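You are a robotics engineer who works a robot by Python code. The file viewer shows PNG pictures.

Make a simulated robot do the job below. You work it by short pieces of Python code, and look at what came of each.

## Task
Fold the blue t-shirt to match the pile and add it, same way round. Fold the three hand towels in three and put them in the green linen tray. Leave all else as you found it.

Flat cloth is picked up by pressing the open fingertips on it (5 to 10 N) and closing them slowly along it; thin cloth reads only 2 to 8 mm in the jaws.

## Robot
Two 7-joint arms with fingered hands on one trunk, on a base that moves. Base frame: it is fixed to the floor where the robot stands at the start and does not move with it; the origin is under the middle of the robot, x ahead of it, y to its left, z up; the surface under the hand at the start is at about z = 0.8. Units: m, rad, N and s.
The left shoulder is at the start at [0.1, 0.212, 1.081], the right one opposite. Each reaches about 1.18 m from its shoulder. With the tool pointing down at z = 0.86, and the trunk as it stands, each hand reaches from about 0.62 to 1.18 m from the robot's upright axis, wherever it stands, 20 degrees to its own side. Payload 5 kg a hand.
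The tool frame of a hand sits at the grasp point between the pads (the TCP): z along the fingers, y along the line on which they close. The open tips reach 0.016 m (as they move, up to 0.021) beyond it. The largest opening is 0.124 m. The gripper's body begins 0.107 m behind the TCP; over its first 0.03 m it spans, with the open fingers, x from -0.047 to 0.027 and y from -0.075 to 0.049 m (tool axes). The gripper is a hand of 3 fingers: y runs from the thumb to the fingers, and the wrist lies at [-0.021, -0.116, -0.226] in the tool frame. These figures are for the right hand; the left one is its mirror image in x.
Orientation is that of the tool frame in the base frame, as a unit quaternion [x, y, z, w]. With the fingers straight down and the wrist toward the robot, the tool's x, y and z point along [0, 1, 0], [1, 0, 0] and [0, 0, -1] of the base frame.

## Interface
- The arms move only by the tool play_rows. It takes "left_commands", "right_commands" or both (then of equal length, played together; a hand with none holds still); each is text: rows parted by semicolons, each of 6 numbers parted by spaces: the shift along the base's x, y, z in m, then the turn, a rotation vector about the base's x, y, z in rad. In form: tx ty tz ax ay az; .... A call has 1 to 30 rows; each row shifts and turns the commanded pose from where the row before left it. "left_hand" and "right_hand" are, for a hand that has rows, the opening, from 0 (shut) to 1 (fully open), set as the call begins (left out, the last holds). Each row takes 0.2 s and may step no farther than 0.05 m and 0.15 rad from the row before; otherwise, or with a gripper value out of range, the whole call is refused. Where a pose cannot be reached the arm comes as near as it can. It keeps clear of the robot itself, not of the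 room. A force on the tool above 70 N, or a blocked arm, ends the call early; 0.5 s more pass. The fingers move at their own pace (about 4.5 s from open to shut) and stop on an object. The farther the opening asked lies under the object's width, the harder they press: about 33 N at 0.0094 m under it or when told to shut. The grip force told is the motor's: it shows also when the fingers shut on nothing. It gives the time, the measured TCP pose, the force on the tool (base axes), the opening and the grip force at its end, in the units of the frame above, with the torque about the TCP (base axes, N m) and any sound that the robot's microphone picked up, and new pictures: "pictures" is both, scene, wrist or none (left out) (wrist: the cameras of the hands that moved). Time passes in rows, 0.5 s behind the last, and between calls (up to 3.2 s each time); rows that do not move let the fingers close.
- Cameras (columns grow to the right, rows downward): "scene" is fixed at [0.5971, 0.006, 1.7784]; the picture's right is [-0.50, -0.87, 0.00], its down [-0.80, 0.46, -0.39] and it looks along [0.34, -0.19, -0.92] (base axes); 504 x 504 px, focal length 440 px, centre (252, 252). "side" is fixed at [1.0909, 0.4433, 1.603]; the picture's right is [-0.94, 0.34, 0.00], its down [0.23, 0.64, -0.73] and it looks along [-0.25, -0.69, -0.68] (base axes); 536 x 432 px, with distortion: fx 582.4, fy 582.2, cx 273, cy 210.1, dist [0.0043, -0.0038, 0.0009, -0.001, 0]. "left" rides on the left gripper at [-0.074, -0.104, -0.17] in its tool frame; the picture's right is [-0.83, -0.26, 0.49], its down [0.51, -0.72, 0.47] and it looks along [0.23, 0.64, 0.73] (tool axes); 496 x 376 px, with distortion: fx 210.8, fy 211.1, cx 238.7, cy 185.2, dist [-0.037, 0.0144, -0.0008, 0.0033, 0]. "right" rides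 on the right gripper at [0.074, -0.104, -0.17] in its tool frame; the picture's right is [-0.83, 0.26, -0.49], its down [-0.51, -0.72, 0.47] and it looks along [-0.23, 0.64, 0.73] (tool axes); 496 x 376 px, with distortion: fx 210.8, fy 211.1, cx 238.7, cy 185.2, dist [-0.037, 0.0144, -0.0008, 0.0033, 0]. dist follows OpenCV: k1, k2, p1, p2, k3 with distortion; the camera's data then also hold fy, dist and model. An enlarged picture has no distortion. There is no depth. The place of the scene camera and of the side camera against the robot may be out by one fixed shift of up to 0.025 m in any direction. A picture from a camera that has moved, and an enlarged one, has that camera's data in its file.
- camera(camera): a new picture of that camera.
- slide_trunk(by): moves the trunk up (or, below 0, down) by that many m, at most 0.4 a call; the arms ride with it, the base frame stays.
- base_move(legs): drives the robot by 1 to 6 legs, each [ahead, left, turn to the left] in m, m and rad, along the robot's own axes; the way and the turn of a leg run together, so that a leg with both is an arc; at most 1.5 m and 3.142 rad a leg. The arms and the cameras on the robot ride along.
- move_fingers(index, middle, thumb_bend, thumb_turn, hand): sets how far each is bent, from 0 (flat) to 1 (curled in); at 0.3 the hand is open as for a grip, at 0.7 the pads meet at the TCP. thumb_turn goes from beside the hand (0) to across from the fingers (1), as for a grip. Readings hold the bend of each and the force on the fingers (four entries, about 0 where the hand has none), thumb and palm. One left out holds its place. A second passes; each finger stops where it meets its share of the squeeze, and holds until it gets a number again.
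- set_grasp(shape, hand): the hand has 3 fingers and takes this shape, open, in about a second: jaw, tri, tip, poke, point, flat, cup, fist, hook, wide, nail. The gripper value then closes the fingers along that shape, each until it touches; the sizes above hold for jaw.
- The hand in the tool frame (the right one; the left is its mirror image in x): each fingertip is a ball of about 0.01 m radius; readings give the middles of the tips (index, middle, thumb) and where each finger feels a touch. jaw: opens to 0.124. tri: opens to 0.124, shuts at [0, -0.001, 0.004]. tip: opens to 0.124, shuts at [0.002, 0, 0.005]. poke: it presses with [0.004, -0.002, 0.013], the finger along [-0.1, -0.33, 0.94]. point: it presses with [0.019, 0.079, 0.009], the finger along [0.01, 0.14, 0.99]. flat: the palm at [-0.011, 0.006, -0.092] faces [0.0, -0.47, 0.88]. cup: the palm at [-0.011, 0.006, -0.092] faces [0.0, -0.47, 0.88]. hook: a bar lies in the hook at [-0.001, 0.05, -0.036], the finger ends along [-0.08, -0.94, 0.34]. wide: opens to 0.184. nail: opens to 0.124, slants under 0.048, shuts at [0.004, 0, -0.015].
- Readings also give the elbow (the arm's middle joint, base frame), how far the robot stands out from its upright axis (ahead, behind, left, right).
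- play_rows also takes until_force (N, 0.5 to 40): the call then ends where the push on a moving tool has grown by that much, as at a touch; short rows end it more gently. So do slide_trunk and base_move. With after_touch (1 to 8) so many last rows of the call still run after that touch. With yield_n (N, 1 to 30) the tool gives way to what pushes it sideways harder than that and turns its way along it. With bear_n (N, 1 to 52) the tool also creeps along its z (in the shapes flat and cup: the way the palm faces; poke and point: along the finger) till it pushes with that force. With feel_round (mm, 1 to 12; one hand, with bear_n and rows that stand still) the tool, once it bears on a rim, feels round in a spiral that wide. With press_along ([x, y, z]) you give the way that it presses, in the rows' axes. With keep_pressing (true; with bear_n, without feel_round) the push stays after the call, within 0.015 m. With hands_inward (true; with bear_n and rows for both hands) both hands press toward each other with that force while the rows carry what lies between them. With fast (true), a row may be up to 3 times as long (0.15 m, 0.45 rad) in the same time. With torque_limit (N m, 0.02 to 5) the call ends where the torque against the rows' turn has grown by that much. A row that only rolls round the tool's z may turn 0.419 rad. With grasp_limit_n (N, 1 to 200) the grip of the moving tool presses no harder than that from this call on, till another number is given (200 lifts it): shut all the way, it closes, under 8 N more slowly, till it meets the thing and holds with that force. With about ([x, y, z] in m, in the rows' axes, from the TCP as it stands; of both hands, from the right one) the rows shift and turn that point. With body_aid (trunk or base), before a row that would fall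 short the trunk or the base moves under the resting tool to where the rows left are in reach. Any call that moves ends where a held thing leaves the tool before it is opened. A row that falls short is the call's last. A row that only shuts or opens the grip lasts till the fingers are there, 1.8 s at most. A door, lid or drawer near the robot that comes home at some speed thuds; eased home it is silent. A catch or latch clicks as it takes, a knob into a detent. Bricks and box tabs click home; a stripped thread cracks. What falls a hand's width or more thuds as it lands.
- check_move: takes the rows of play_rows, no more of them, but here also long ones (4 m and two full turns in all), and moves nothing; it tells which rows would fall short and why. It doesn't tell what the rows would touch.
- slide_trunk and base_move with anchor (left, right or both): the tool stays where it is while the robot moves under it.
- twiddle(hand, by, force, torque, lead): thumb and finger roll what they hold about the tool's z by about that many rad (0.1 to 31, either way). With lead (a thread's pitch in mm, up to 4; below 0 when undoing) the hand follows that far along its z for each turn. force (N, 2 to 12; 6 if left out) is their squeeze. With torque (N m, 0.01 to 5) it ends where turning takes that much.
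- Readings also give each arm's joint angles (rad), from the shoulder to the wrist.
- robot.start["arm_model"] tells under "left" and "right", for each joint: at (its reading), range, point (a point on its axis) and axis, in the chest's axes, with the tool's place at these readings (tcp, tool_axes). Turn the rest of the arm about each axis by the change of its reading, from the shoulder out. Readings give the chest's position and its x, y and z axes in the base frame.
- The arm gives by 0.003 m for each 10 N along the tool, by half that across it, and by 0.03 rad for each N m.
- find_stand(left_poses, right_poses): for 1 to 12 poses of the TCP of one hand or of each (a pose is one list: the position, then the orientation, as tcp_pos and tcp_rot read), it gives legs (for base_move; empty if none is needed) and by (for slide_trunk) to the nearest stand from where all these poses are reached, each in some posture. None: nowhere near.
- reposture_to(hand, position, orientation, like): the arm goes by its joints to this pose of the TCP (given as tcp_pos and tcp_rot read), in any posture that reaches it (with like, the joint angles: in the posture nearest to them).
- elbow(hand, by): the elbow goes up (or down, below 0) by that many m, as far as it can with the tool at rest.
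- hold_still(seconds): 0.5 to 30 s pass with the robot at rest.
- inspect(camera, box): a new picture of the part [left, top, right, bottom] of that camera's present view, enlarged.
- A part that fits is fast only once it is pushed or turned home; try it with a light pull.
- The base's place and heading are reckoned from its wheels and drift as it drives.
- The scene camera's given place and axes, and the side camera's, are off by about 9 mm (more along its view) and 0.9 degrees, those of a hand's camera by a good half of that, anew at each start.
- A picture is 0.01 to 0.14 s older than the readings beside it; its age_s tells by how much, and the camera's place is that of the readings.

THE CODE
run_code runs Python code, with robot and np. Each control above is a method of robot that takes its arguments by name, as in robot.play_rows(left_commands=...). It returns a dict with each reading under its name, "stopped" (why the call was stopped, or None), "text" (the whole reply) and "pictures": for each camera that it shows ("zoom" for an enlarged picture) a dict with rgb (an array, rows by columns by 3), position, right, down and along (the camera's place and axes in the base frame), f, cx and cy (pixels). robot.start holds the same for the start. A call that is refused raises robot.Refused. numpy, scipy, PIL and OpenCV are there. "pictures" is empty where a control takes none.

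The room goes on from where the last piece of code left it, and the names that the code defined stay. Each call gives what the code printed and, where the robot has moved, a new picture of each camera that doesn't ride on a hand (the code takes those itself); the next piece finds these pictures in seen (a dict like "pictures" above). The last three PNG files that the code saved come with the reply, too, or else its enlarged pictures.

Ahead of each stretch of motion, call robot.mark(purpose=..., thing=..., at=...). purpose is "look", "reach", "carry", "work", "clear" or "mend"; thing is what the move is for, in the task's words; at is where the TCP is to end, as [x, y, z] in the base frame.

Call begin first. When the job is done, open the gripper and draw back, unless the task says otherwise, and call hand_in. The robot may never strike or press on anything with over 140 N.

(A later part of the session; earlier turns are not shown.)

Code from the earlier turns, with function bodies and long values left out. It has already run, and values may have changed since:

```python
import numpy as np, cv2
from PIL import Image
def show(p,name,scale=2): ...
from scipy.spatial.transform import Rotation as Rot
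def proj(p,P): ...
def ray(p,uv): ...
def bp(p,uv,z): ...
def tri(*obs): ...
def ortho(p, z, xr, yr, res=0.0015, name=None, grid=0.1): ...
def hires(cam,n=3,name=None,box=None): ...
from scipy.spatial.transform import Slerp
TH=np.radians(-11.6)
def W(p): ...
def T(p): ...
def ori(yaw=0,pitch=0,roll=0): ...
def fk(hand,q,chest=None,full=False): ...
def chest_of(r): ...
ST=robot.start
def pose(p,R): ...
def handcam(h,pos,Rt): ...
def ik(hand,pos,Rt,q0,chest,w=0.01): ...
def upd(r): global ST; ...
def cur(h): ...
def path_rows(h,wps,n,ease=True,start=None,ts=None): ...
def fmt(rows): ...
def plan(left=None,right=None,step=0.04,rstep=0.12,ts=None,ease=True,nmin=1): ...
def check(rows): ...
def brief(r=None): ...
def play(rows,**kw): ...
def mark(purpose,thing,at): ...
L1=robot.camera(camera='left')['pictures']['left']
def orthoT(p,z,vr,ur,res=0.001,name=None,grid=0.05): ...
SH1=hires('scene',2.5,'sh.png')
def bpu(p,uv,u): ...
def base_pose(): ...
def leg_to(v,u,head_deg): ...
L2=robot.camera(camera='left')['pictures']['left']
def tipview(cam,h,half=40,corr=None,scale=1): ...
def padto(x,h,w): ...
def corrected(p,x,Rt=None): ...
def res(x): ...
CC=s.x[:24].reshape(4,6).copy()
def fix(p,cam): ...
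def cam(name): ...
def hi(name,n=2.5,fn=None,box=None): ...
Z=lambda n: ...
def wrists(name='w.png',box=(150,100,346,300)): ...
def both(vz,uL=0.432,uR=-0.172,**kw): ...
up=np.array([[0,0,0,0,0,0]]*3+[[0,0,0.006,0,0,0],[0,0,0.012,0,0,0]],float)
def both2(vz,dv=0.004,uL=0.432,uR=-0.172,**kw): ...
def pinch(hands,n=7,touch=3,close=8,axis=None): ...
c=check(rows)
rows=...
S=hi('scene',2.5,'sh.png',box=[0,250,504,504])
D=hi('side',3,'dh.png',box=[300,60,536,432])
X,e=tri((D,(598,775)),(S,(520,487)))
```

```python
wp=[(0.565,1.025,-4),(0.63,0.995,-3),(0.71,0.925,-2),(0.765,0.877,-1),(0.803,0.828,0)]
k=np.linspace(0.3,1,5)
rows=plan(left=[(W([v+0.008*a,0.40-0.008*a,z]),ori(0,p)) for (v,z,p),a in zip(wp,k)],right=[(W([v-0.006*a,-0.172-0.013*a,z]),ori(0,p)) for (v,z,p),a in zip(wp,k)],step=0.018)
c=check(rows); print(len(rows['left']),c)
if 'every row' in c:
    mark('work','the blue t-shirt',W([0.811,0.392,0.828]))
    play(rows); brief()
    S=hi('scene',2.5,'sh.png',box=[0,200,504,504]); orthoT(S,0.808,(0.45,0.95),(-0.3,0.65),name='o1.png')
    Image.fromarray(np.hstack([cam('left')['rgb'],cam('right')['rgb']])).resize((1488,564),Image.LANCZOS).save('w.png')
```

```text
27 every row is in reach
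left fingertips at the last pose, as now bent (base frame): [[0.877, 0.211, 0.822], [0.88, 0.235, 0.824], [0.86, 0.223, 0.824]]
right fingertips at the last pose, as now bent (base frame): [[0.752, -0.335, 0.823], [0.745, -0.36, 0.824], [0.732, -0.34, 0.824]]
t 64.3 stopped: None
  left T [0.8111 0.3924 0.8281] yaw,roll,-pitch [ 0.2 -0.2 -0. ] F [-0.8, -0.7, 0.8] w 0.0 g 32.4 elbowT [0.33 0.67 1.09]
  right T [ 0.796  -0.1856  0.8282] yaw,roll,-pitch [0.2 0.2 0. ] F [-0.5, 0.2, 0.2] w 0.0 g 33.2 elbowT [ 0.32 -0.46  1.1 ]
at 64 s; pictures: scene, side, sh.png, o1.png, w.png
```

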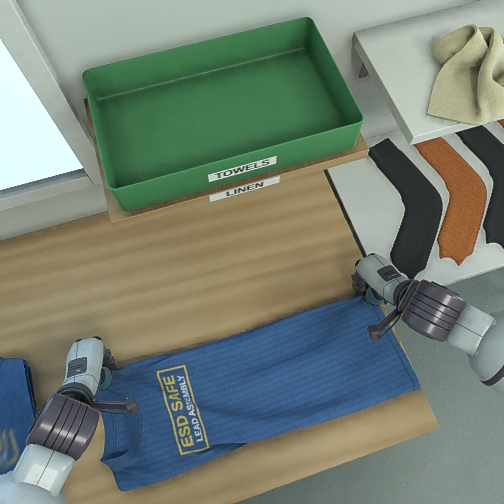

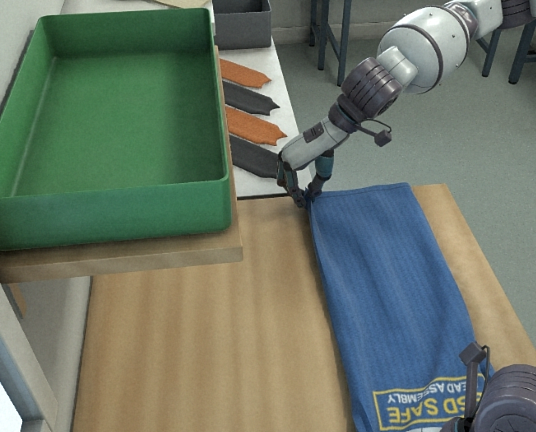

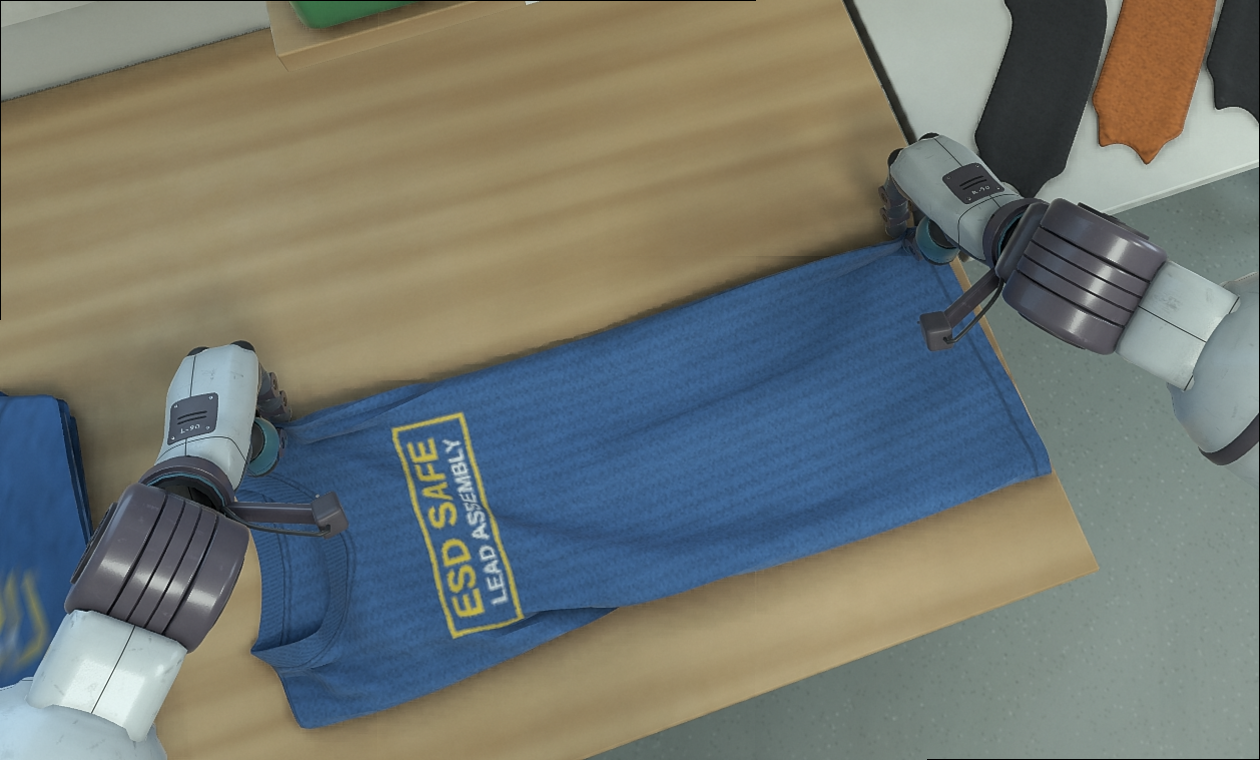

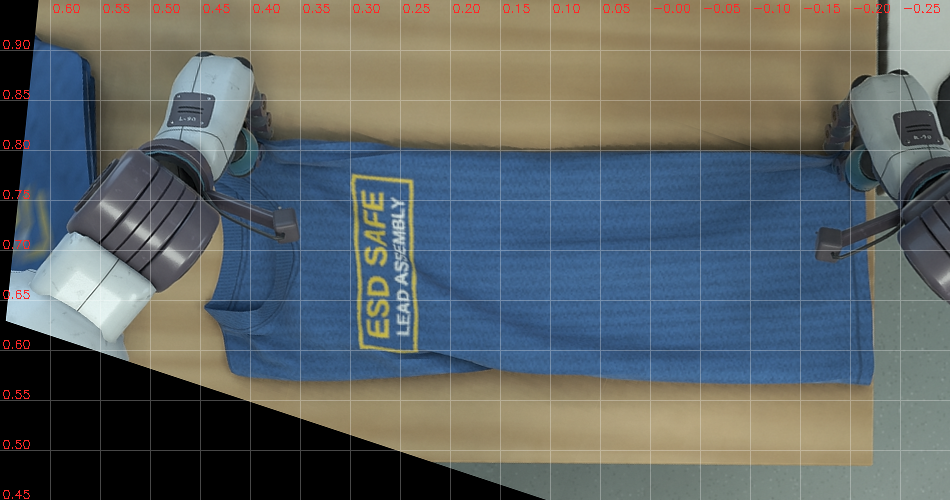

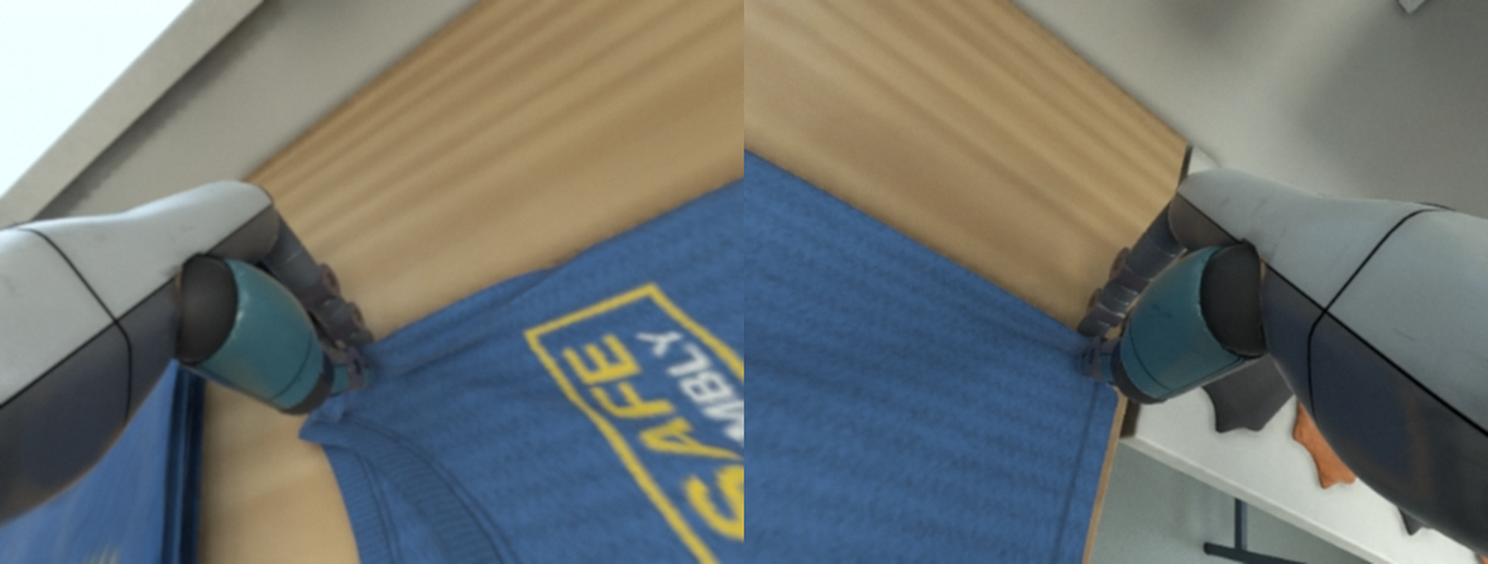

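```python
rows=plan(left=[(W([0.846,0.408,0.826]),ori())],right=[(W([0.831,-0.180,0.826]),ori())],step=0.008)
mark('work','the blue t-shirt',W([0.846,0.408,0.826]))
play(rows); brief()
S=hi('scene',2.5,None,box=[0,200,504,504]); orthoT(S,0.808,(0.45,0.95),(-0.3,0.65),name='o1.png')
Image.fromarray(np.hstack([cam('left')['rgb'],cam('right')['rgb']])).resize((1488,564),Image.LANCZOS).save('w.png')
```

```text
t 66.3 stopped: None
  left T [0.846  0.4076 0.8254] yaw,roll,-pitch [ 0.2 -0.2 -0. ] F [-0.3, -1.0, 0.5] w 0.0 g 33.1 elbowT [0.35 0.65 1.09]
  right T [ 0.8313 -0.18    0.8256] yaw,roll,-pitch [-0.3  0.1  0.1] F [-0.4, 0.2, 0.4] w 0.0 g 32.9 elbowT [ 0.35 -0.44  1.09]
at 67 s; pictures: scene, side, o1.png, w.png
```

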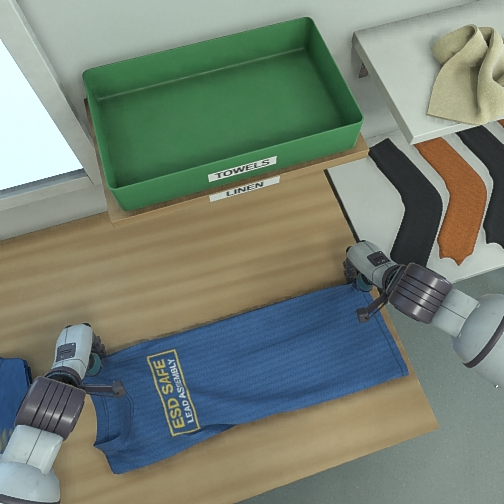

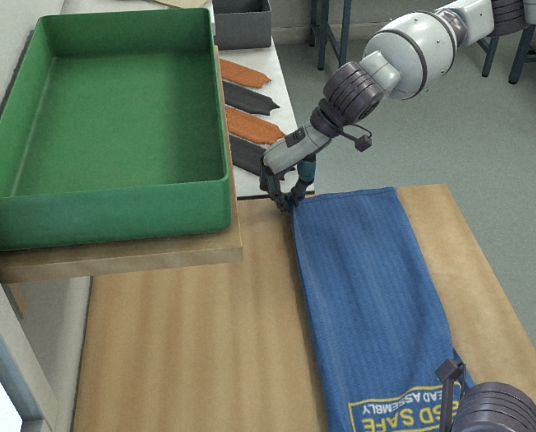

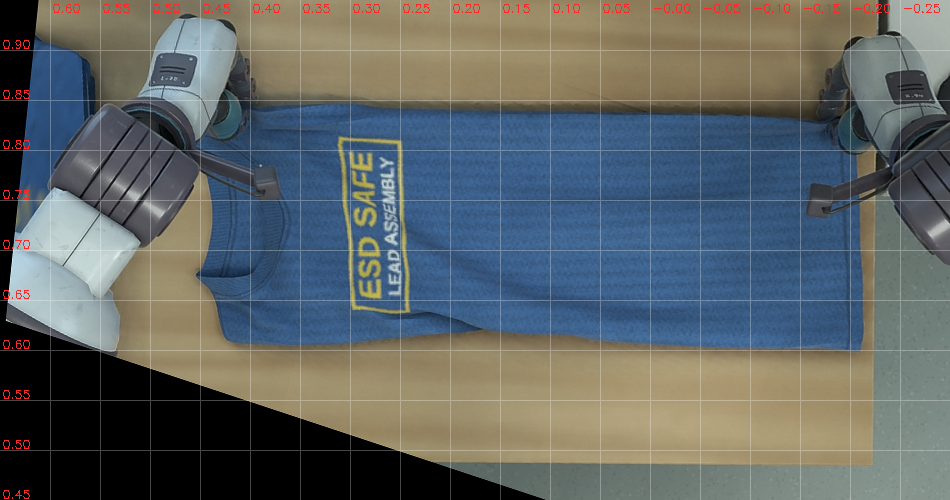

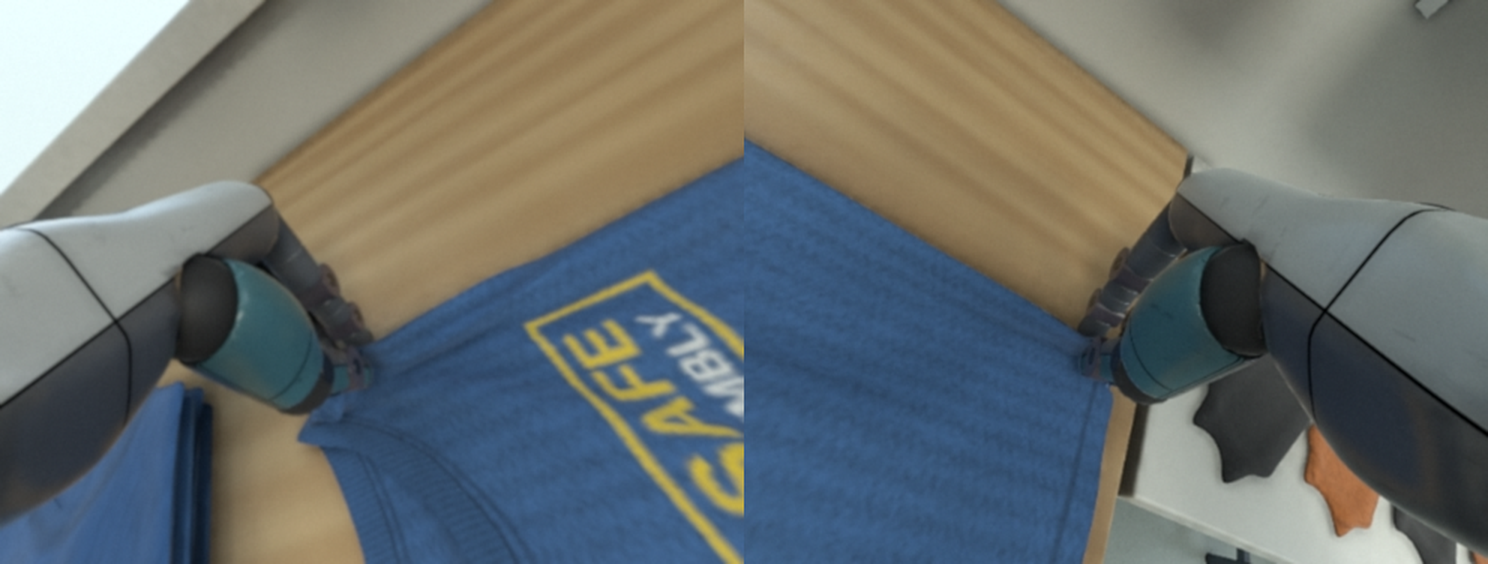

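```python
def both3(wp,**kw): return plan(left=[(W([v+0.007,0.409,z]),ori(0,p)) for v,z,p in wp],right=[(W([v-0.007,-0.180,z]),ori(0,p)) for v,z,p in wp],**kw)
rows=both3([(0.80,0.878,0),(0.705,0.985,-2),(0.635,1.058,-3)],step=0.022)
c=check(rows); print(len(rows['left']),c)
if 'every row' in c:
    mark('mend','the blue t-shirt',W([0.642,0.409,1.058]))
    play(rows); brief()
    S=hi('scene',2.5,'sh.png',box=[0,250,504,504]); D=hi('side',3,'dh.png',box=[280,60,536,432])
    Image.fromarray(np.hstack([cam('left')['rgb'],cam('right')['rgb']])).resize((1488,564),Image.LANCZOS).save('w.png')
```

```text
17 every row is in reach
left fingertips at the last pose, as now bent (base frame): [[0.714, 0.262, 1.052], [0.717, 0.286, 1.054], [0.697, 0.274, 1.055]]
right fingertips at the last pose, as now bent (base frame): [[0.588, -0.295, 1.053], [0.58, -0.32, 1.054], [0.568, -0.301, 1.055]]
t 71.1 stopped: None
  left T [0.6424 0.4096 1.0583] yaw,roll,-pitch [0.1 0.2 2.8] F [-0.3, -1.0, -0.2] w 0.0 g 32.6 elbowT [0.25 0.75 1.2 ]
  right T [ 0.6283 -0.18    1.0589] yaw,roll,-pitch [-0.  -0.   2.8] F [0.4, 0.1, -0.5] w 0.0 g 33.1 elbowT [ 0.25 -0.54  1.2 ]
at 72 s; pictures: scene, side, sh.png, dh.png, w.png
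```

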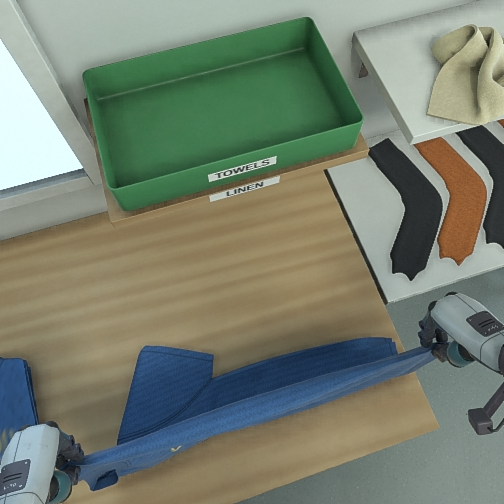

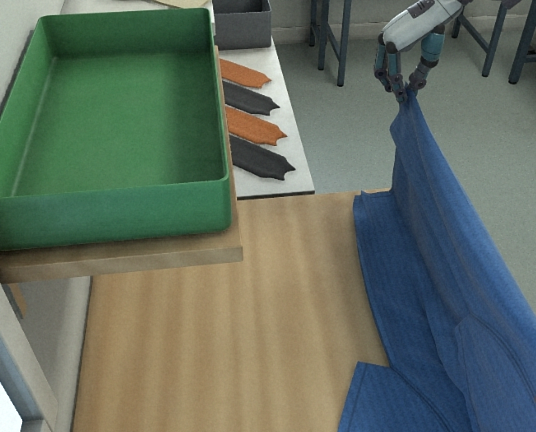

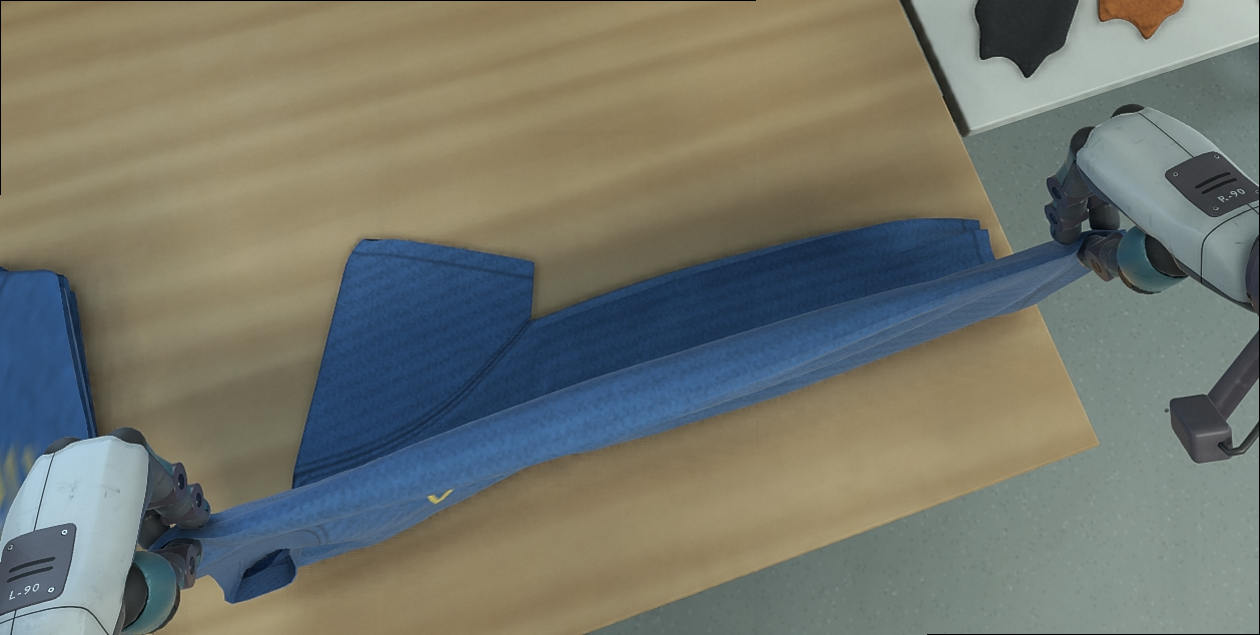

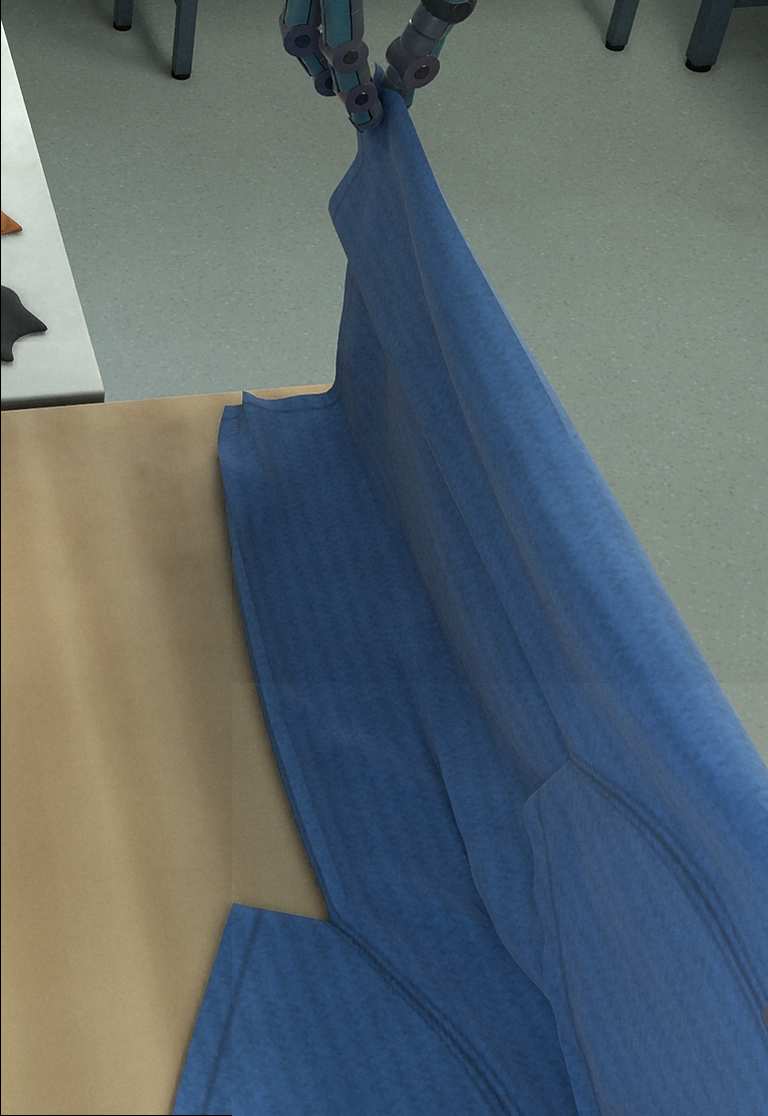

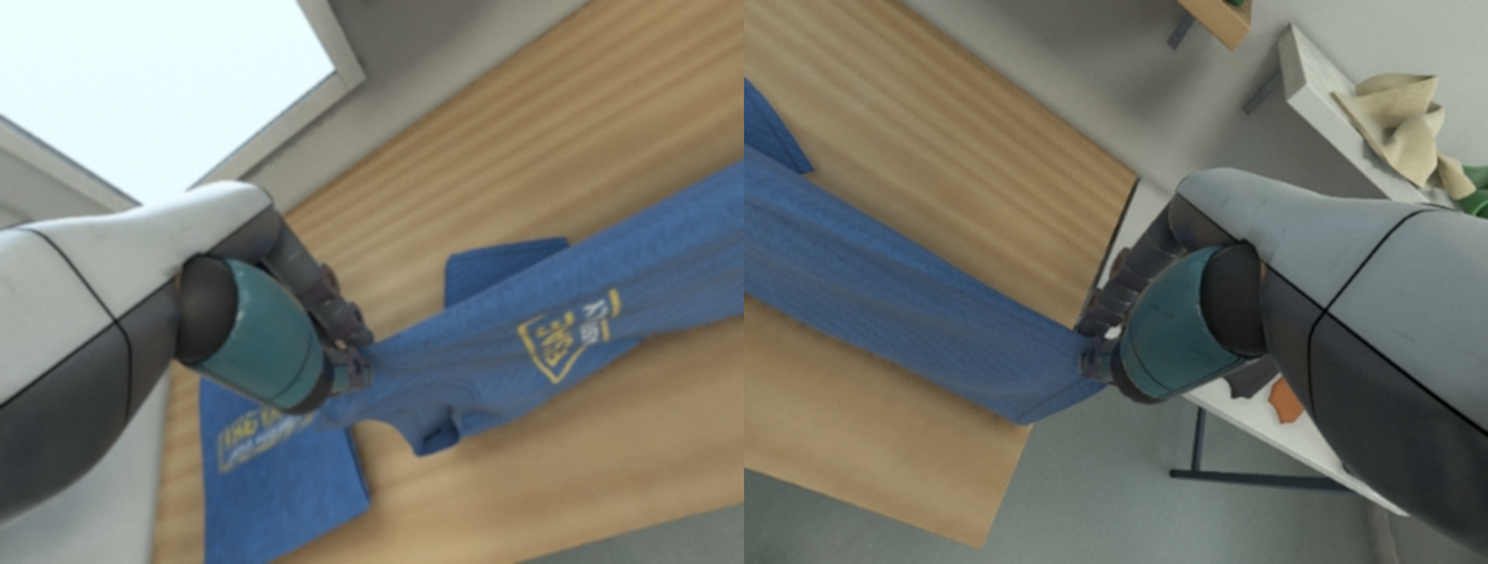

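```python
for nm,uv in(('armpit',(531,321)),('hem corner',(978,221)),('sleeve tip',(363,240)),('seam',(295,477)),('mid',(760,252))): print(nm,T(bp(S,uv,0.803)))
Rz=fix(robot.inspect(camera='right',box=[356,10,496,170])['pictures']['zoom'],'right'); show(Rz,'z1.png',2)
rows=both3([(0.66,1.033,-3),(0.728,0.985,-2),(0.81,0.90,-1),(0.882,0.827,0)],step=0.018)
c=check(rows); print(len(rows['left']),c)
if 'every row' in c:
    mark('work','the blue t-shirt',W([0.889,0.409,0.827]))
    play(rows); brief()
    S=hi('scene',2.5,None,box=[0,200,504,504]); orthoT(S,0.808,(0.45,0.95),(-0.3,0.65),name='o1.png')
    Image.fromarray(np.hstack([cam('left')['rgb'],cam('right')['rgb']])).resize((1488,564),Image.LANCZOS).save('w.png')
```

```text
armpit [0.7251 0.1893 0.803 ]
hem corner [ 0.682 -0.209  0.803]
sleeve tip [0.8382 0.3102 0.803 ]
seam [0.6681 0.4063 0.803 ]
mid [ 0.7176 -0.0172  0.803 ]
22 every row is in reach
left fingertips at the last pose, as now bent (base frame): [[0.956, 0.212, 0.821], [0.959, 0.236, 0.823], [0.939, 0.224, 0.823]]
right fingertips at the last pose, as now bent (base frame): [[0.83, -0.345, 0.822], [0.822, -0.37, 0.823], [0.81, -0.35, 0.823]]
t 76.9 stopped: None
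  left T [0.8891 0.4089 0.8275] yaw,roll,-pitch [-0.3  0.2  0. ] F [-0.7, -0.4, 0.6] w 0.0 g 32.8 elbowT [0.38 0.62 1.09]
  right T [ 0.8745 -0.1798  0.8265] yaw,roll,-pitch [ 0.2 -0.3  0.4] F [-0.3, 0.0, 0.2] w 0.0 g 32.9 elbowT [ 0.37 -0.41  1.09]
at 77 s; pictures: scene, side, z1.png, o1.png, w.png
```

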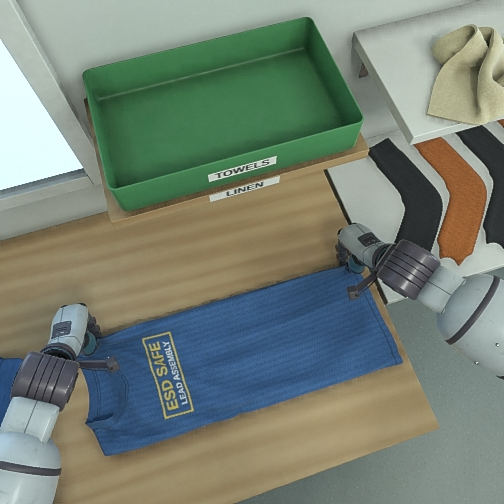

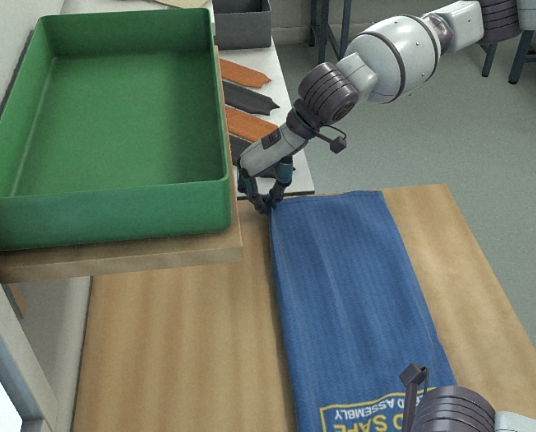

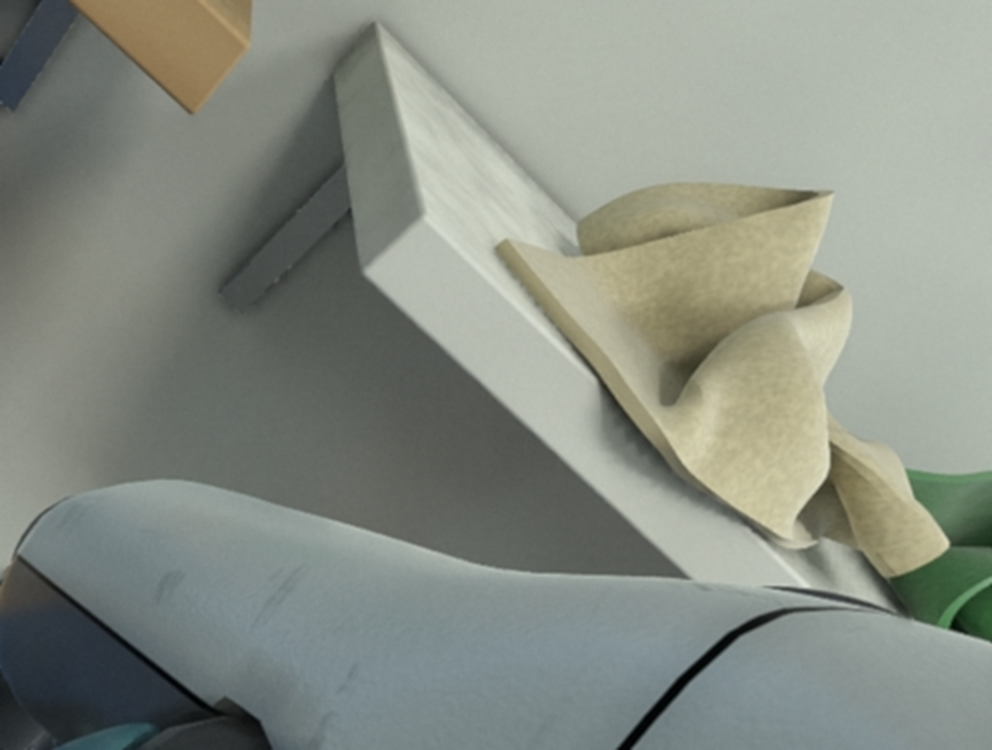

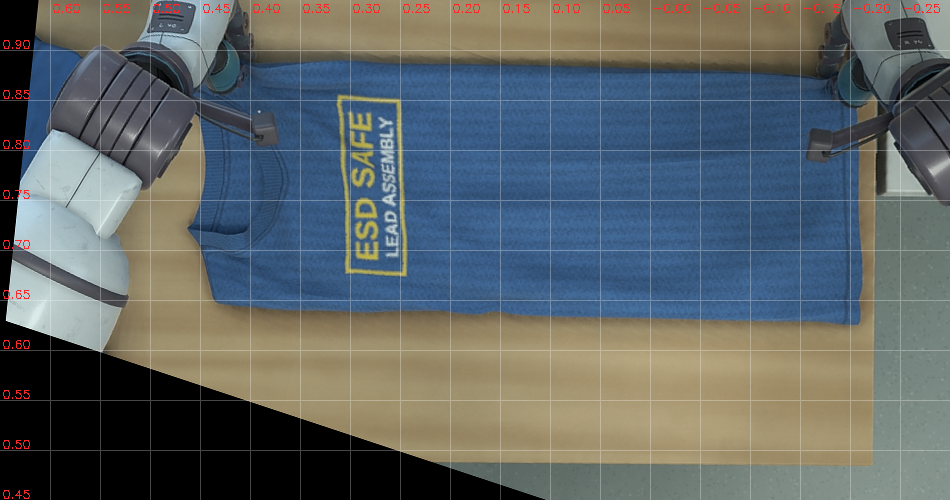

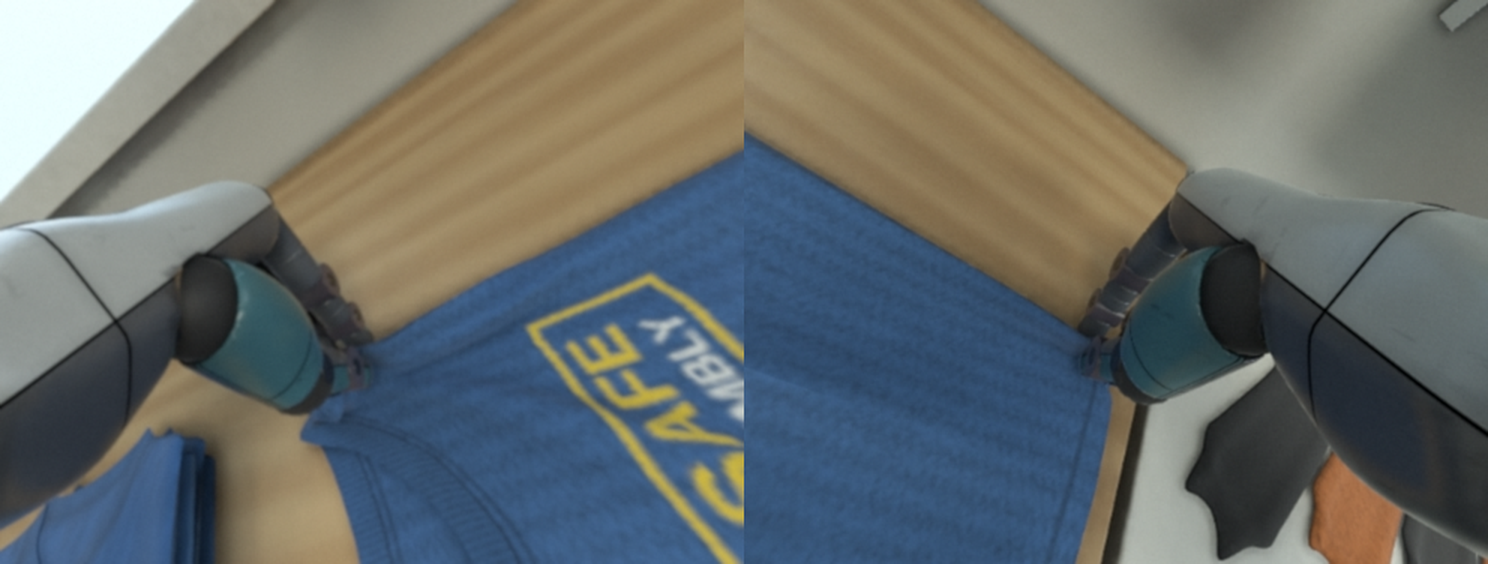

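```python
def chest_at(v,u,head,ch=None):
    """chest pose if the base stood at table (v,u,head), trunk as now"""
    cp,cR=ch or chest_of(ST); x,y,th=ST['robot x, y, heading']
    yaw=np.arctan2(cR[1,0],cR[0,0])
    Rb=Rot.from_euler('z',yaw); loc=Rb.inv().apply(cp-np.array([x,y,0])); Rl=Rb.inv().as_matrix()@cR
    Rn=Rot.from_euler('z',TH+np.radians(head))
    return W([v,u,0])+Rn.apply(loc),Rn.as_matrix()@Rl
def follow(h,poses,chest,q=None,n=6):
    q=np.array(ST[h+'_joint angles']) if q is None else q
    p0,R0_=fk(h,q,chest); R0_=Rot.from_matrix(R0_); out=[]
    for p,Rr in poses:
        sl=Slerp([0,1],Rot.concatenate([R0_,Rr]))
        for s in np.linspace(0,1,n+1)[1:]: q,ep,er=ik(h,p0+(p-p0)*s,sl(s),q,chest)
        out.append((q.copy(),ep,er)); p0,R0_=p,Rr
    return out
print(ST['left_joint angles'],ST['right_joint angles'],base_pose())
ch=chest_of(ST)
for h,v in(('left',0.665),('right',0.855)):
    for yaws in([0,30,50,70,90,110],[0,-30,-60,-90,-120,-150,-179]):
        o=follow(h,[(W([v,0.115,0.83]),ori(y)) for y in yaws],ch,n=3)
        for y,(q,ep,er) in zip(yaws,o): print(h,y,q.round(2),round(ep,3),round(er,3),'elbow',T(fk(h,q,ch,True)[2][3]).round(2))
```

```text
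[1.401, 0.754, -1.115, 1.37, 0.787, -0.977, 0.646] [1.407, 0.771, -1.15, 1.426, -2.368, 0.997, -2.435] (array([-0.0005,  0.1063]), np.float64(0.4846187744620295))
left 0 [ 1.26  0.56 -1.22  1.97  0.38 -1.51  1.22] 0.0 0.0 elbow [0.38 0.54 1.01]
left 30 [ 1.21  0.41 -1.17  1.9   0.25 -1.88  1.6 ] 0.0 0.0 elbow [0.39 0.48 0.98]
left 50 [ 1.42  0.38 -1.39  1.8   0.5  -2.01  2.08] 0.0 0.0 elbow [0.45 0.46 1.04]
left 70 [ 1.64  0.32 -1.62  1.69  0.88 -2.01  2.56] 0.0 0.0 elbow [0.49 0.44 1.12]
left 90 [ 1.71  0.27 -1.7   1.57  1.15 -2.01  2.89] 0.0 0.0 elbow [0.51 0.41 1.15]
left 110 [ 1.71  0.23 -1.67  1.37  1.33 -2.01  3.  ] 0.022 0.099 elbow [0.51 0.39 1.15]
left 0 [ 1.26  0.56 -1.22  1.97  0.38 -1.51  1.22] 0.0 0.0 elbow [0.38 0.54 1.01]
left -30 [ 1.33  0.67 -1.27  1.95  0.64 -1.13  0.74] 0.0 0.0 elbow [0.38 0.59 1.05]
left -60 [ 1.42  0.7  -1.32  1.83  1.1  -0.91  0.05] 0.0 0.0 elbow [0.39 0.6  1.08]
left -90 [ 1.44  0.64 -1.3   1.67  1.55 -1.03 -0.72] 0.0 0.0 elbow [0.41 0.58 1.08]
left -120 [ 1.48  0.53 -1.29  1.48  1.76 -1.33 -1.28] 0.0 0.0 elbow [0.44 0.53 1.08]
left -150 [ 1.55  0.4  -1.35  1.33  1.81 -1.62 -1.73] 0.0 0.0 elbow [0.47 0.47 1.09]
left -179 [ 1.6   0.3  -1.44  1.25  1.76 -1.84 -2.14] 0.0 0.0 elbow [0.49 0.43 1.11]
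right 0 [ 1.44  0.38 -1.23  1.43 -2.62  1.25 -2.11] 0.0 0.0 elbow [ 0.46 -0.25  1.05]
right 30 [ 1.48  0.44 -1.25  1.38 -2.28  0.96 -2.72] 0.0 0.0 elbow [ 0.46 -0.28  1.07]
right 50 [ 1.97  0.41 -2.07  1.33 -1.57  0.43 -3.  ] 0.006 0.039 elbow [ 0.51 -0.27  1.26]
right 70 [ 2.17  0.29 -2.44  1.45 -1.57  0.1  -3.  ] 0.032 0.238 elbow [ 0.52 -0.22  1.34]
right 90 [ 2.09  0.18 -2.57  1.01 -2.86 -0.73 -1.86] 0.006 0.14 elbow [ 0.53 -0.17  1.3 ]
right 110 [ 2.01  0.12 -2.57  0.79 -2.86 -1.05 -2.09] 0.009 0.23 elbow [ 0.54 -0.14  1.26]
right 0 [ 1.44  0.38 -1.23  1.43 -2.62  1.25 -2.11] 0.0 0.0 elbow [ 0.46 -0.25  1.05]
right -30 [ 1.43  0.25 -1.19  1.34 -2.78  1.58 -1.68] 0.0 0.0 elbow [ 0.47 -0.19  1.04]
right -60 [ 1.43  0.1  -1.12  1.13 -2.85  1.85 -1.32] 0.0 0.0 elbow [ 0.48 -0.12  1.04]
right -90 [ 1.48 -0.07 -1.    0.81 -2.86  2.01 -0.98] 0.0 0.0 elbow [ 0.48 -0.04  1.07]
right -120 [ 1.68 -0.3  -1.03  0.16 -2.61  1.9  -0.63] 0.002 0.005 elbow [0.49 0.07 1.16]
right -150 [ 1.69 -0.25 -0.95  0.16 -2.39  1.97 -0.16] 0.022 0.062 elbow [0.5  0.04 1.17]
right -179 [ 1.69 -0.2  -0.8   0.16 -2.23  1.94  0.31] 0.028 0.077 elbow [0.51 0.02 1.17]
at 77 s; pictures: none, as the robot has not moved
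```

```python
RL1=ori(49.8); RL2=ori(38.3)
L1c=corrected(L1,CC[2],RL1); L2c=corrected(L2,CC[2],RL2)
print('wall corner',T(bp(L2c,np.array((456,222))/2,0.80)),T(bp(L1c,np.array((553,143))/2,0.80)),'table FL',T(bp(L2c,np.array((275,617))/2,0.80)))
for nm,a,b in(('collar tip',(840,309),(731,376)),('collar tip n',(789,453),(709,533))):
    print(nm,T(bp(L1c,np.array(a)/2,0.802)),T(bp(L2c,np.array(b)/2,0.802)))
L1d=dict(L1c); L1d['position']=L1c['position']+ (bp(L2c,np.array((720,455))/2,0.802)*0)
d=np.mean([bp(L2c,np.array(b)/2,0.802)-bp(L1c,np.array(a)/2,0.802) for a,b in(((840,309),(731,376)),((789,453),(709,533)))],0); L1d['position']=L1c['position']+d; print('drift',T(d))
for nm,a,b in(('FR',(752,287),(654,368)),('NR',(655,612),(605,741)),('col L',(576,268),(490,351)),('col R',(695,268),(598,345))):
    X,e=tri((L1d,np.array(a)/2),(L2c,np.array(b)/2)); print(nm,T(X),e)
for z in(0.835,0.845):
    print(z,[T(bp(L2c,np.array(b)/2,z))[:2].round(3).tolist() for b in((654,368),(605,741),(362,622),(490,351),(598,345))],[T(bp(L1d,np.array(b)/2,z))[:2].round(3).tolist() for b in((752,287),(655,612),(425,485),(524,280))])
Sx=fix(SH1,'scene'); print('scene FR',[T(bp(Sx,(57,897),z)) for z in(0.835,0.845)],[T(bp(Sx,(122,1259),z)) for z in(0.835,0.845)])
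for u in(0.88,0.91,0.94):
    print(u,[bpu(L2c,np.array(b)/2,u)[[0,2]].round(3).tolist() for b in((25,97),(60,118),(225,258),(100,65))],[bpu(L1d,np.array(b)/2,u)[[0,2]].round(3).tolist() for b in((250,0),(383,175),(125,0),(0,105),(0,218))])
```

```text
wall corner [1.1931 0.9593 0.8   ] [1.1906 0.9518 0.8   ] table FL [0.4993 0.976  0.8   ]
collar tip [0.896  0.4862 0.802 ] [0.8951 0.4885 0.802 ]
collar tip n [0.7443 0.4896 0.802 ] [0.7427 0.4919 0.802 ]
drift [-0.0013  0.0022  0.    ]
FR [0.8804 0.5543 0.8408] [0.0028, 0.0028]
NR [0.5752 0.5382 0.8361] [0.0003, 0.0003]
col L [0.9118 0.7754 0.8074] [0.0001, 0.0001]
col R [0.9207 0.6243 0.8139] [0.0001, 0.0001]
0.835 [[0.882, 0.553], [0.575, 0.538], [0.559, 0.797], [0.896, 0.754], [0.908, 0.615]] [[0.886, 0.558], [0.575, 0.539], [0.568, 0.804], [0.864, 0.823]]
0.845 [[0.877, 0.55], [0.577, 0.536], [0.562, 0.788], [0.891, 0.747], [0.902, 0.611]] [[0.879, 0.556], [0.576, 0.537], [0.568, 0.795], [0.857, 0.814]]
scene FR [array([0.8859, 0.5563, 0.835 ]), array([0.8827, 0.5518, 0.845 ])] [array([0.5998, 0.5429, 0.835 ]), array([0.5996, 0.5385, 0.845 ])]
0.88 [[0.842, 1.262], [0.845, 1.245], [0.834, 1.107], [0.899, 1.25]] [[0.833, 1.217], [0.828, 1.05], [0.757, 1.259], [0.652, 1.263], [0.594, 1.232]]
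0.91 [[0.854, 1.265], [0.858, 1.246], [0.845, 1.099], [0.915, 1.252]] [[0.851, 1.216], [0.845, 1.037], [0.769, 1.262], [0.656, 1.266], [0.595, 1.232]]
0.94 [[0.866, 1.267], [0.87, 1.247], [0.856, 1.091], [0.931, 1.253]] [[0.868, 1.215], [0.863, 1.024], [0.781, 1.264], [0.661, 1.268], [0.595, 1.232]]
at 77 s; pictures: none, as the robot has not moved
```

```python
def pair(c,ang,z,half=0.093,yl=0,yr=0,roll=0,pitch=0):
    """both hands on a fold line with centre c=(v,u); ang=0: line along u, left hand on the left"""
    a=np.radians(ang); d=np.array([-np.sin(a),np.cos(a)])*half
    return (W([c[0]+d[0],c[1]+d[1],z]),ori(ang+yl,pitch,roll)),(W([c[0]-d[0],c[1]-d[1],z]),ori(ang+yr,pitch,roll))
seq=[pair((0.76,0.115),90,0.82,yl=-22,yr=2),pair((0.72,0.115),85,1.0,yl=-20,yr=4),pair((0.70,0.16),70,1.22,yl=-15,yr=8),pair((0.78,0.45),30,1.23,yl=-10,yr=10),
     pair((0.885,0.688),3.5,1.21,yl=-8,yr=12,roll=6),pair((0.75,0.68),3.5,1.03,yl=-8,yr=12,roll=6),pair((0.59,0.67),3.5,0.87,yl=-8,yr=12,roll=6)]
qL=np.array(ST['left_joint angles']); qR=np.array([1.407,0.771,-1.15,1.426,0.774,-0.997,0.707])
def evalst(v,u,hd,seq,verbose=False):
    ch=chest_at(v,u,hd); res={}
    for i,(h,q) in enumerate((('left',qL),('right',qR))):
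        o=follow(h,[s[i] for s in seq],ch,q,n=2); el=[T(fk(h,x[0],ch,True)[2][3]) for x in o]
        res[h]=(max(x[1] for x in o),max(x[2] for x in o),max(e[1] for e in el),min(x[0][3] for x in o))
        if verbose:
            for x,e in zip(o,el): print(h,x[0].round(2),round(x[1],3),round(x[2],3),e.round(2))
    return res
for v,u,hd in((0,0.106,0),(0,0.106,25),(0.05,0.2,15),(0.05,0.25,25),(0.05,0.3,10),(0.1,0.2,25)):
    r=evalst(v,u,hd,seq); print(v,u,hd,{k:np.round(x,3).tolist() for k,x in r.items()})
```

```text
0 0.106 0 {'left': [0.0, 0.0, 0.798, 0.89], 'right': [0.048, 0.119, 0.115, 0.582]}
0 0.106 25 {'left': [0.134, 0.375, 0.711, 0.035], 'right': [0.0, 0.0, 0.159, 0.736]}
0.05 0.2 15 {'left': [0.0, 0.0, 0.898, 1.127], 'right': [0.0, 0.0, 0.138, 1.089]}
0.05 0.25 25 {'left': [0.0, 0.0, 0.937, 1.059], 'right': [0.0, 0.0, 0.138, 1.375]}
0.05 0.3 10 {'left': [0.0, 0.0, 0.995, 1.328], 'right': [0.0, 0.0, 0.147, 1.263]}
0.1 0.2 25 {'left': [0.0, 0.0, 0.893, 1.168], 'right': [0.0, 0.0, 0.12, 1.403]}
at 77 s; pictures: none, as the robot has not moved
```

```python
for v,u,hd in((0.04,0.15,10),(0.06,0.14,14)):
    r=evalst(v,u,hd,seq,True); print(v,u,hd,{k:np.round(x,3).tolist() for k,x in r.items()})
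```

```text
left [ 1.63  0.07 -1.69  1.62  0.86 -2.01  2.55] 0.0 0.0 [0.5  0.44 1.11]
left [ 2.02  0.1  -1.72  1.87  1.29 -2.01  2.68] 0.0 0.0 [0.53 0.46 1.29]
left [ 2.38  0.3  -1.58  2.    1.53 -2.01  2.39] 0.0 0.0 [0.47 0.55 1.46]
left [ 2.34  0.96 -1.64  1.88  1.26 -1.42  1.11] 0.0 0.0 [0.28 0.79 1.38]
left [ 2.17  0.86 -1.54  1.05  1.54 -1.13 -0.09] 0.0 0.0 [0.33 0.76 1.34]
left [ 1.99  1.2  -1.63  1.57  1.37 -0.89  0.16] 0.0 0.0 [0.19 0.83 1.28]
left [ 1.79  1.46 -1.77  1.88  1.07 -0.62  0.39] 0.0 0.0 [0.06 0.85 1.26]
right [ 1.37  0.65 -1.02  1.28  1.62 -1.2  -1.04] 0.0 0.0 [ 0.51 -0.25  1.06]
right [ 1.5   0.78 -0.96  1.58  1.65 -1.33 -0.73] 0.0 0.0 [ 0.51 -0.3   1.13]
right [ 1.78  0.76 -0.91  1.66  1.67 -1.49 -0.32] 0.0 0.0 [ 0.54 -0.29  1.23]
right [ 1.92  0.34 -1.1   1.51  1.13 -1.47  0.54] 0.0 0.0 [ 0.61 -0.1   1.27]
right [ 2.03 -0.2  -1.19  0.75  0.92 -1.35  0.85] 0.0 0.0 [0.57 0.16 1.32]
right [ 1.76 -0.03 -1.34  1.34  0.73 -1.43  1.25] 0.0 0.0 [0.59 0.08 1.18]
right [ 1.54 -0.   -1.53  1.63  0.5  -1.5   1.54] 0.0 0.0 [0.56 0.06 1.08]
0.04 0.15 10 {'left': [0.0, 0.0, 0.848, 1.048], 'right': [0.0, 0.0, 0.157, 0.753]}
left [ 1.63  0.02 -1.71  1.64  0.87 -2.01  2.55] 0.0 0.0 [0.51 0.44 1.11]
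left [ 2.02  0.05 -1.72  1.89  1.29 -2.01  2.69] 0.0 0.0 [0.53 0.46 1.29]
left [ 2.37  0.25 -1.56  2.02  1.53 -2.01  2.39] 0.0 0.0 [0.47 0.55 1.46]
left [ 2.31  0.92 -1.61  1.89  1.26 -1.41  1.1 ] 0.0 0.0 [0.27 0.78 1.38]
left [ 2.15  0.8  -1.51  1.04  1.54 -1.14 -0.1 ] 0.0 0.0 [0.33 0.75 1.34]
left [ 1.96  1.14 -1.59  1.57  1.38 -0.9   0.14] 0.0 0.0 [0.19 0.82 1.27]
left [ 1.76  1.41 -1.72  1.88  1.1  -0.63  0.34] 0.0 0.0 [0.06 0.84 1.25]
right [ 1.32  0.77 -1.02  1.4   1.63 -1.15 -0.97] 0.0 0.0 [ 0.54 -0.28  1.07]
right [ 1.47  0.9  -0.96  1.68  1.67 -1.28 -0.67] 0.0 0.0 [ 0.54 -0.33  1.14]
right [ 1.76  0.87 -0.9   1.76  1.69 -1.47 -0.25] 0.0 0.0 [ 0.57 -0.31  1.23]
right [ 1.91  0.43 -1.1   1.6   1.12 -1.5   0.61] 0.0 0.0 [ 0.64 -0.11  1.27]
right [ 2.01 -0.09 -1.2   0.9   0.9  -1.41  0.94] 0.0 0.0 [0.61 0.14 1.31]
right [ 1.76  0.04 -1.33  1.42  0.72 -1.48  1.3 ] 0.0 0.0 [0.62 0.08 1.18]
right [ 1.54  0.04 -1.52  1.67  0.49 -1.55  1.6 ] 0.0 0.0 [0.59 0.07 1.08]
0.06 0.14 14 {'left': [0.0, 0.0, 0.839, 1.044], 'right': [0.0, 0.0, 0.138, 0.903]}
at 77 s; pictures: none, as the robot has not moved
```

```python
for y in(60,70,80,90):
    print(y,check(plan(left=[(W([0.80,0.35,0.92]),ori(15)),(W([0.67,0.13,0.88]),ori(y-5)),(W([0.67,0.115,0.82]),ori(y))])).split('\n')[0])
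for y in(30,45,60,90):
    print(y,check(plan(right=[(W([0.85,-0.1,0.92]),ori(15)),(W([0.85,0.1,0.88]),ori(y-5)),(W([0.85,0.115,0.82]),ori(y))])).split('\n')[0])
```

```text
60 every row is in reach
70 every row is in reach
80 every row is in reach
90 every row is in reach
30 every row is in reach
45 every row is in reach
60 right hand would fall short: row 11, 12, 13, 14, 15 (row 11: joint 7 at its end (1 is at the shoulder); short by 0.021 m and 0.087 rad; another posture of the arm reaches the last pose; with body_aid the robot looks for a place from which the rows are in reach)
90 right hand would fall short: row 10, 11, 12, 13, 14, 15, 16, 17, 18, 19, 20, 21 (row 10: joint 7 at its end (1 is at the shoulder); short by 0.004 m and 0.017 rad; another posture of the arm reaches the last pose; with body_aid the robot looks for a place from which the rows are in reach)
at 77 s; pictures: scene, side
```

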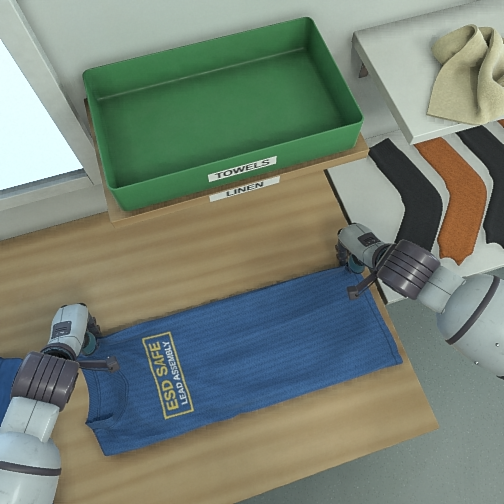

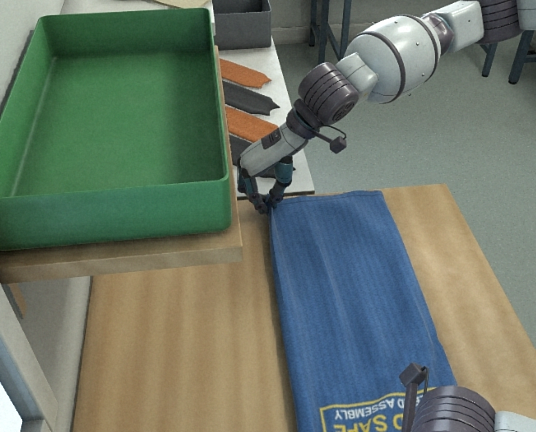

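```python
mark('clear','the blue t-shirt',W([0.76,0.37,0.96]))
play({'left':up,'right':up},left_hand=0.3,right_hand=0.3)
rows=plan(left=[(W([0.875,0.405,0.89]),ori(0)),(W([0.72,0.30,0.96]),ori(20))],right=[(W([0.86,-0.18,0.885]),ori(0)),(W([0.72,-0.22,0.98]),ori(10))],ts=[0,0.25,1])
play(rows,left_hand=0.5,right_hand=0.5); brief()
S=hi('scene',2.5,'sh.png',box=[0,200,504,504]); orthoT(S,0.808,(0.5,1.0),(-0.3,0.65),name='o1.png')
```

```text
t 81.8 stopped: None
  left T [0.7198 0.3002 0.9603] yaw,roll,-pitch [20.3 -0.2  0.1] F [-0.1, -0.2, 0.6] w 0.06 g 0.0 elbowT [0.36 0.65 1.11]
  right T [ 0.7197 -0.2194  0.9803] yaw,roll,-pitch [ 9.8 -0.2 -0.4] F [-0.2, -0.2, 0.0] w 0.0608 g 0.1 elbowT [ 0.26 -0.53  1.18]
at 82 s; pictures: scene, side, sh.png, o1.png
```

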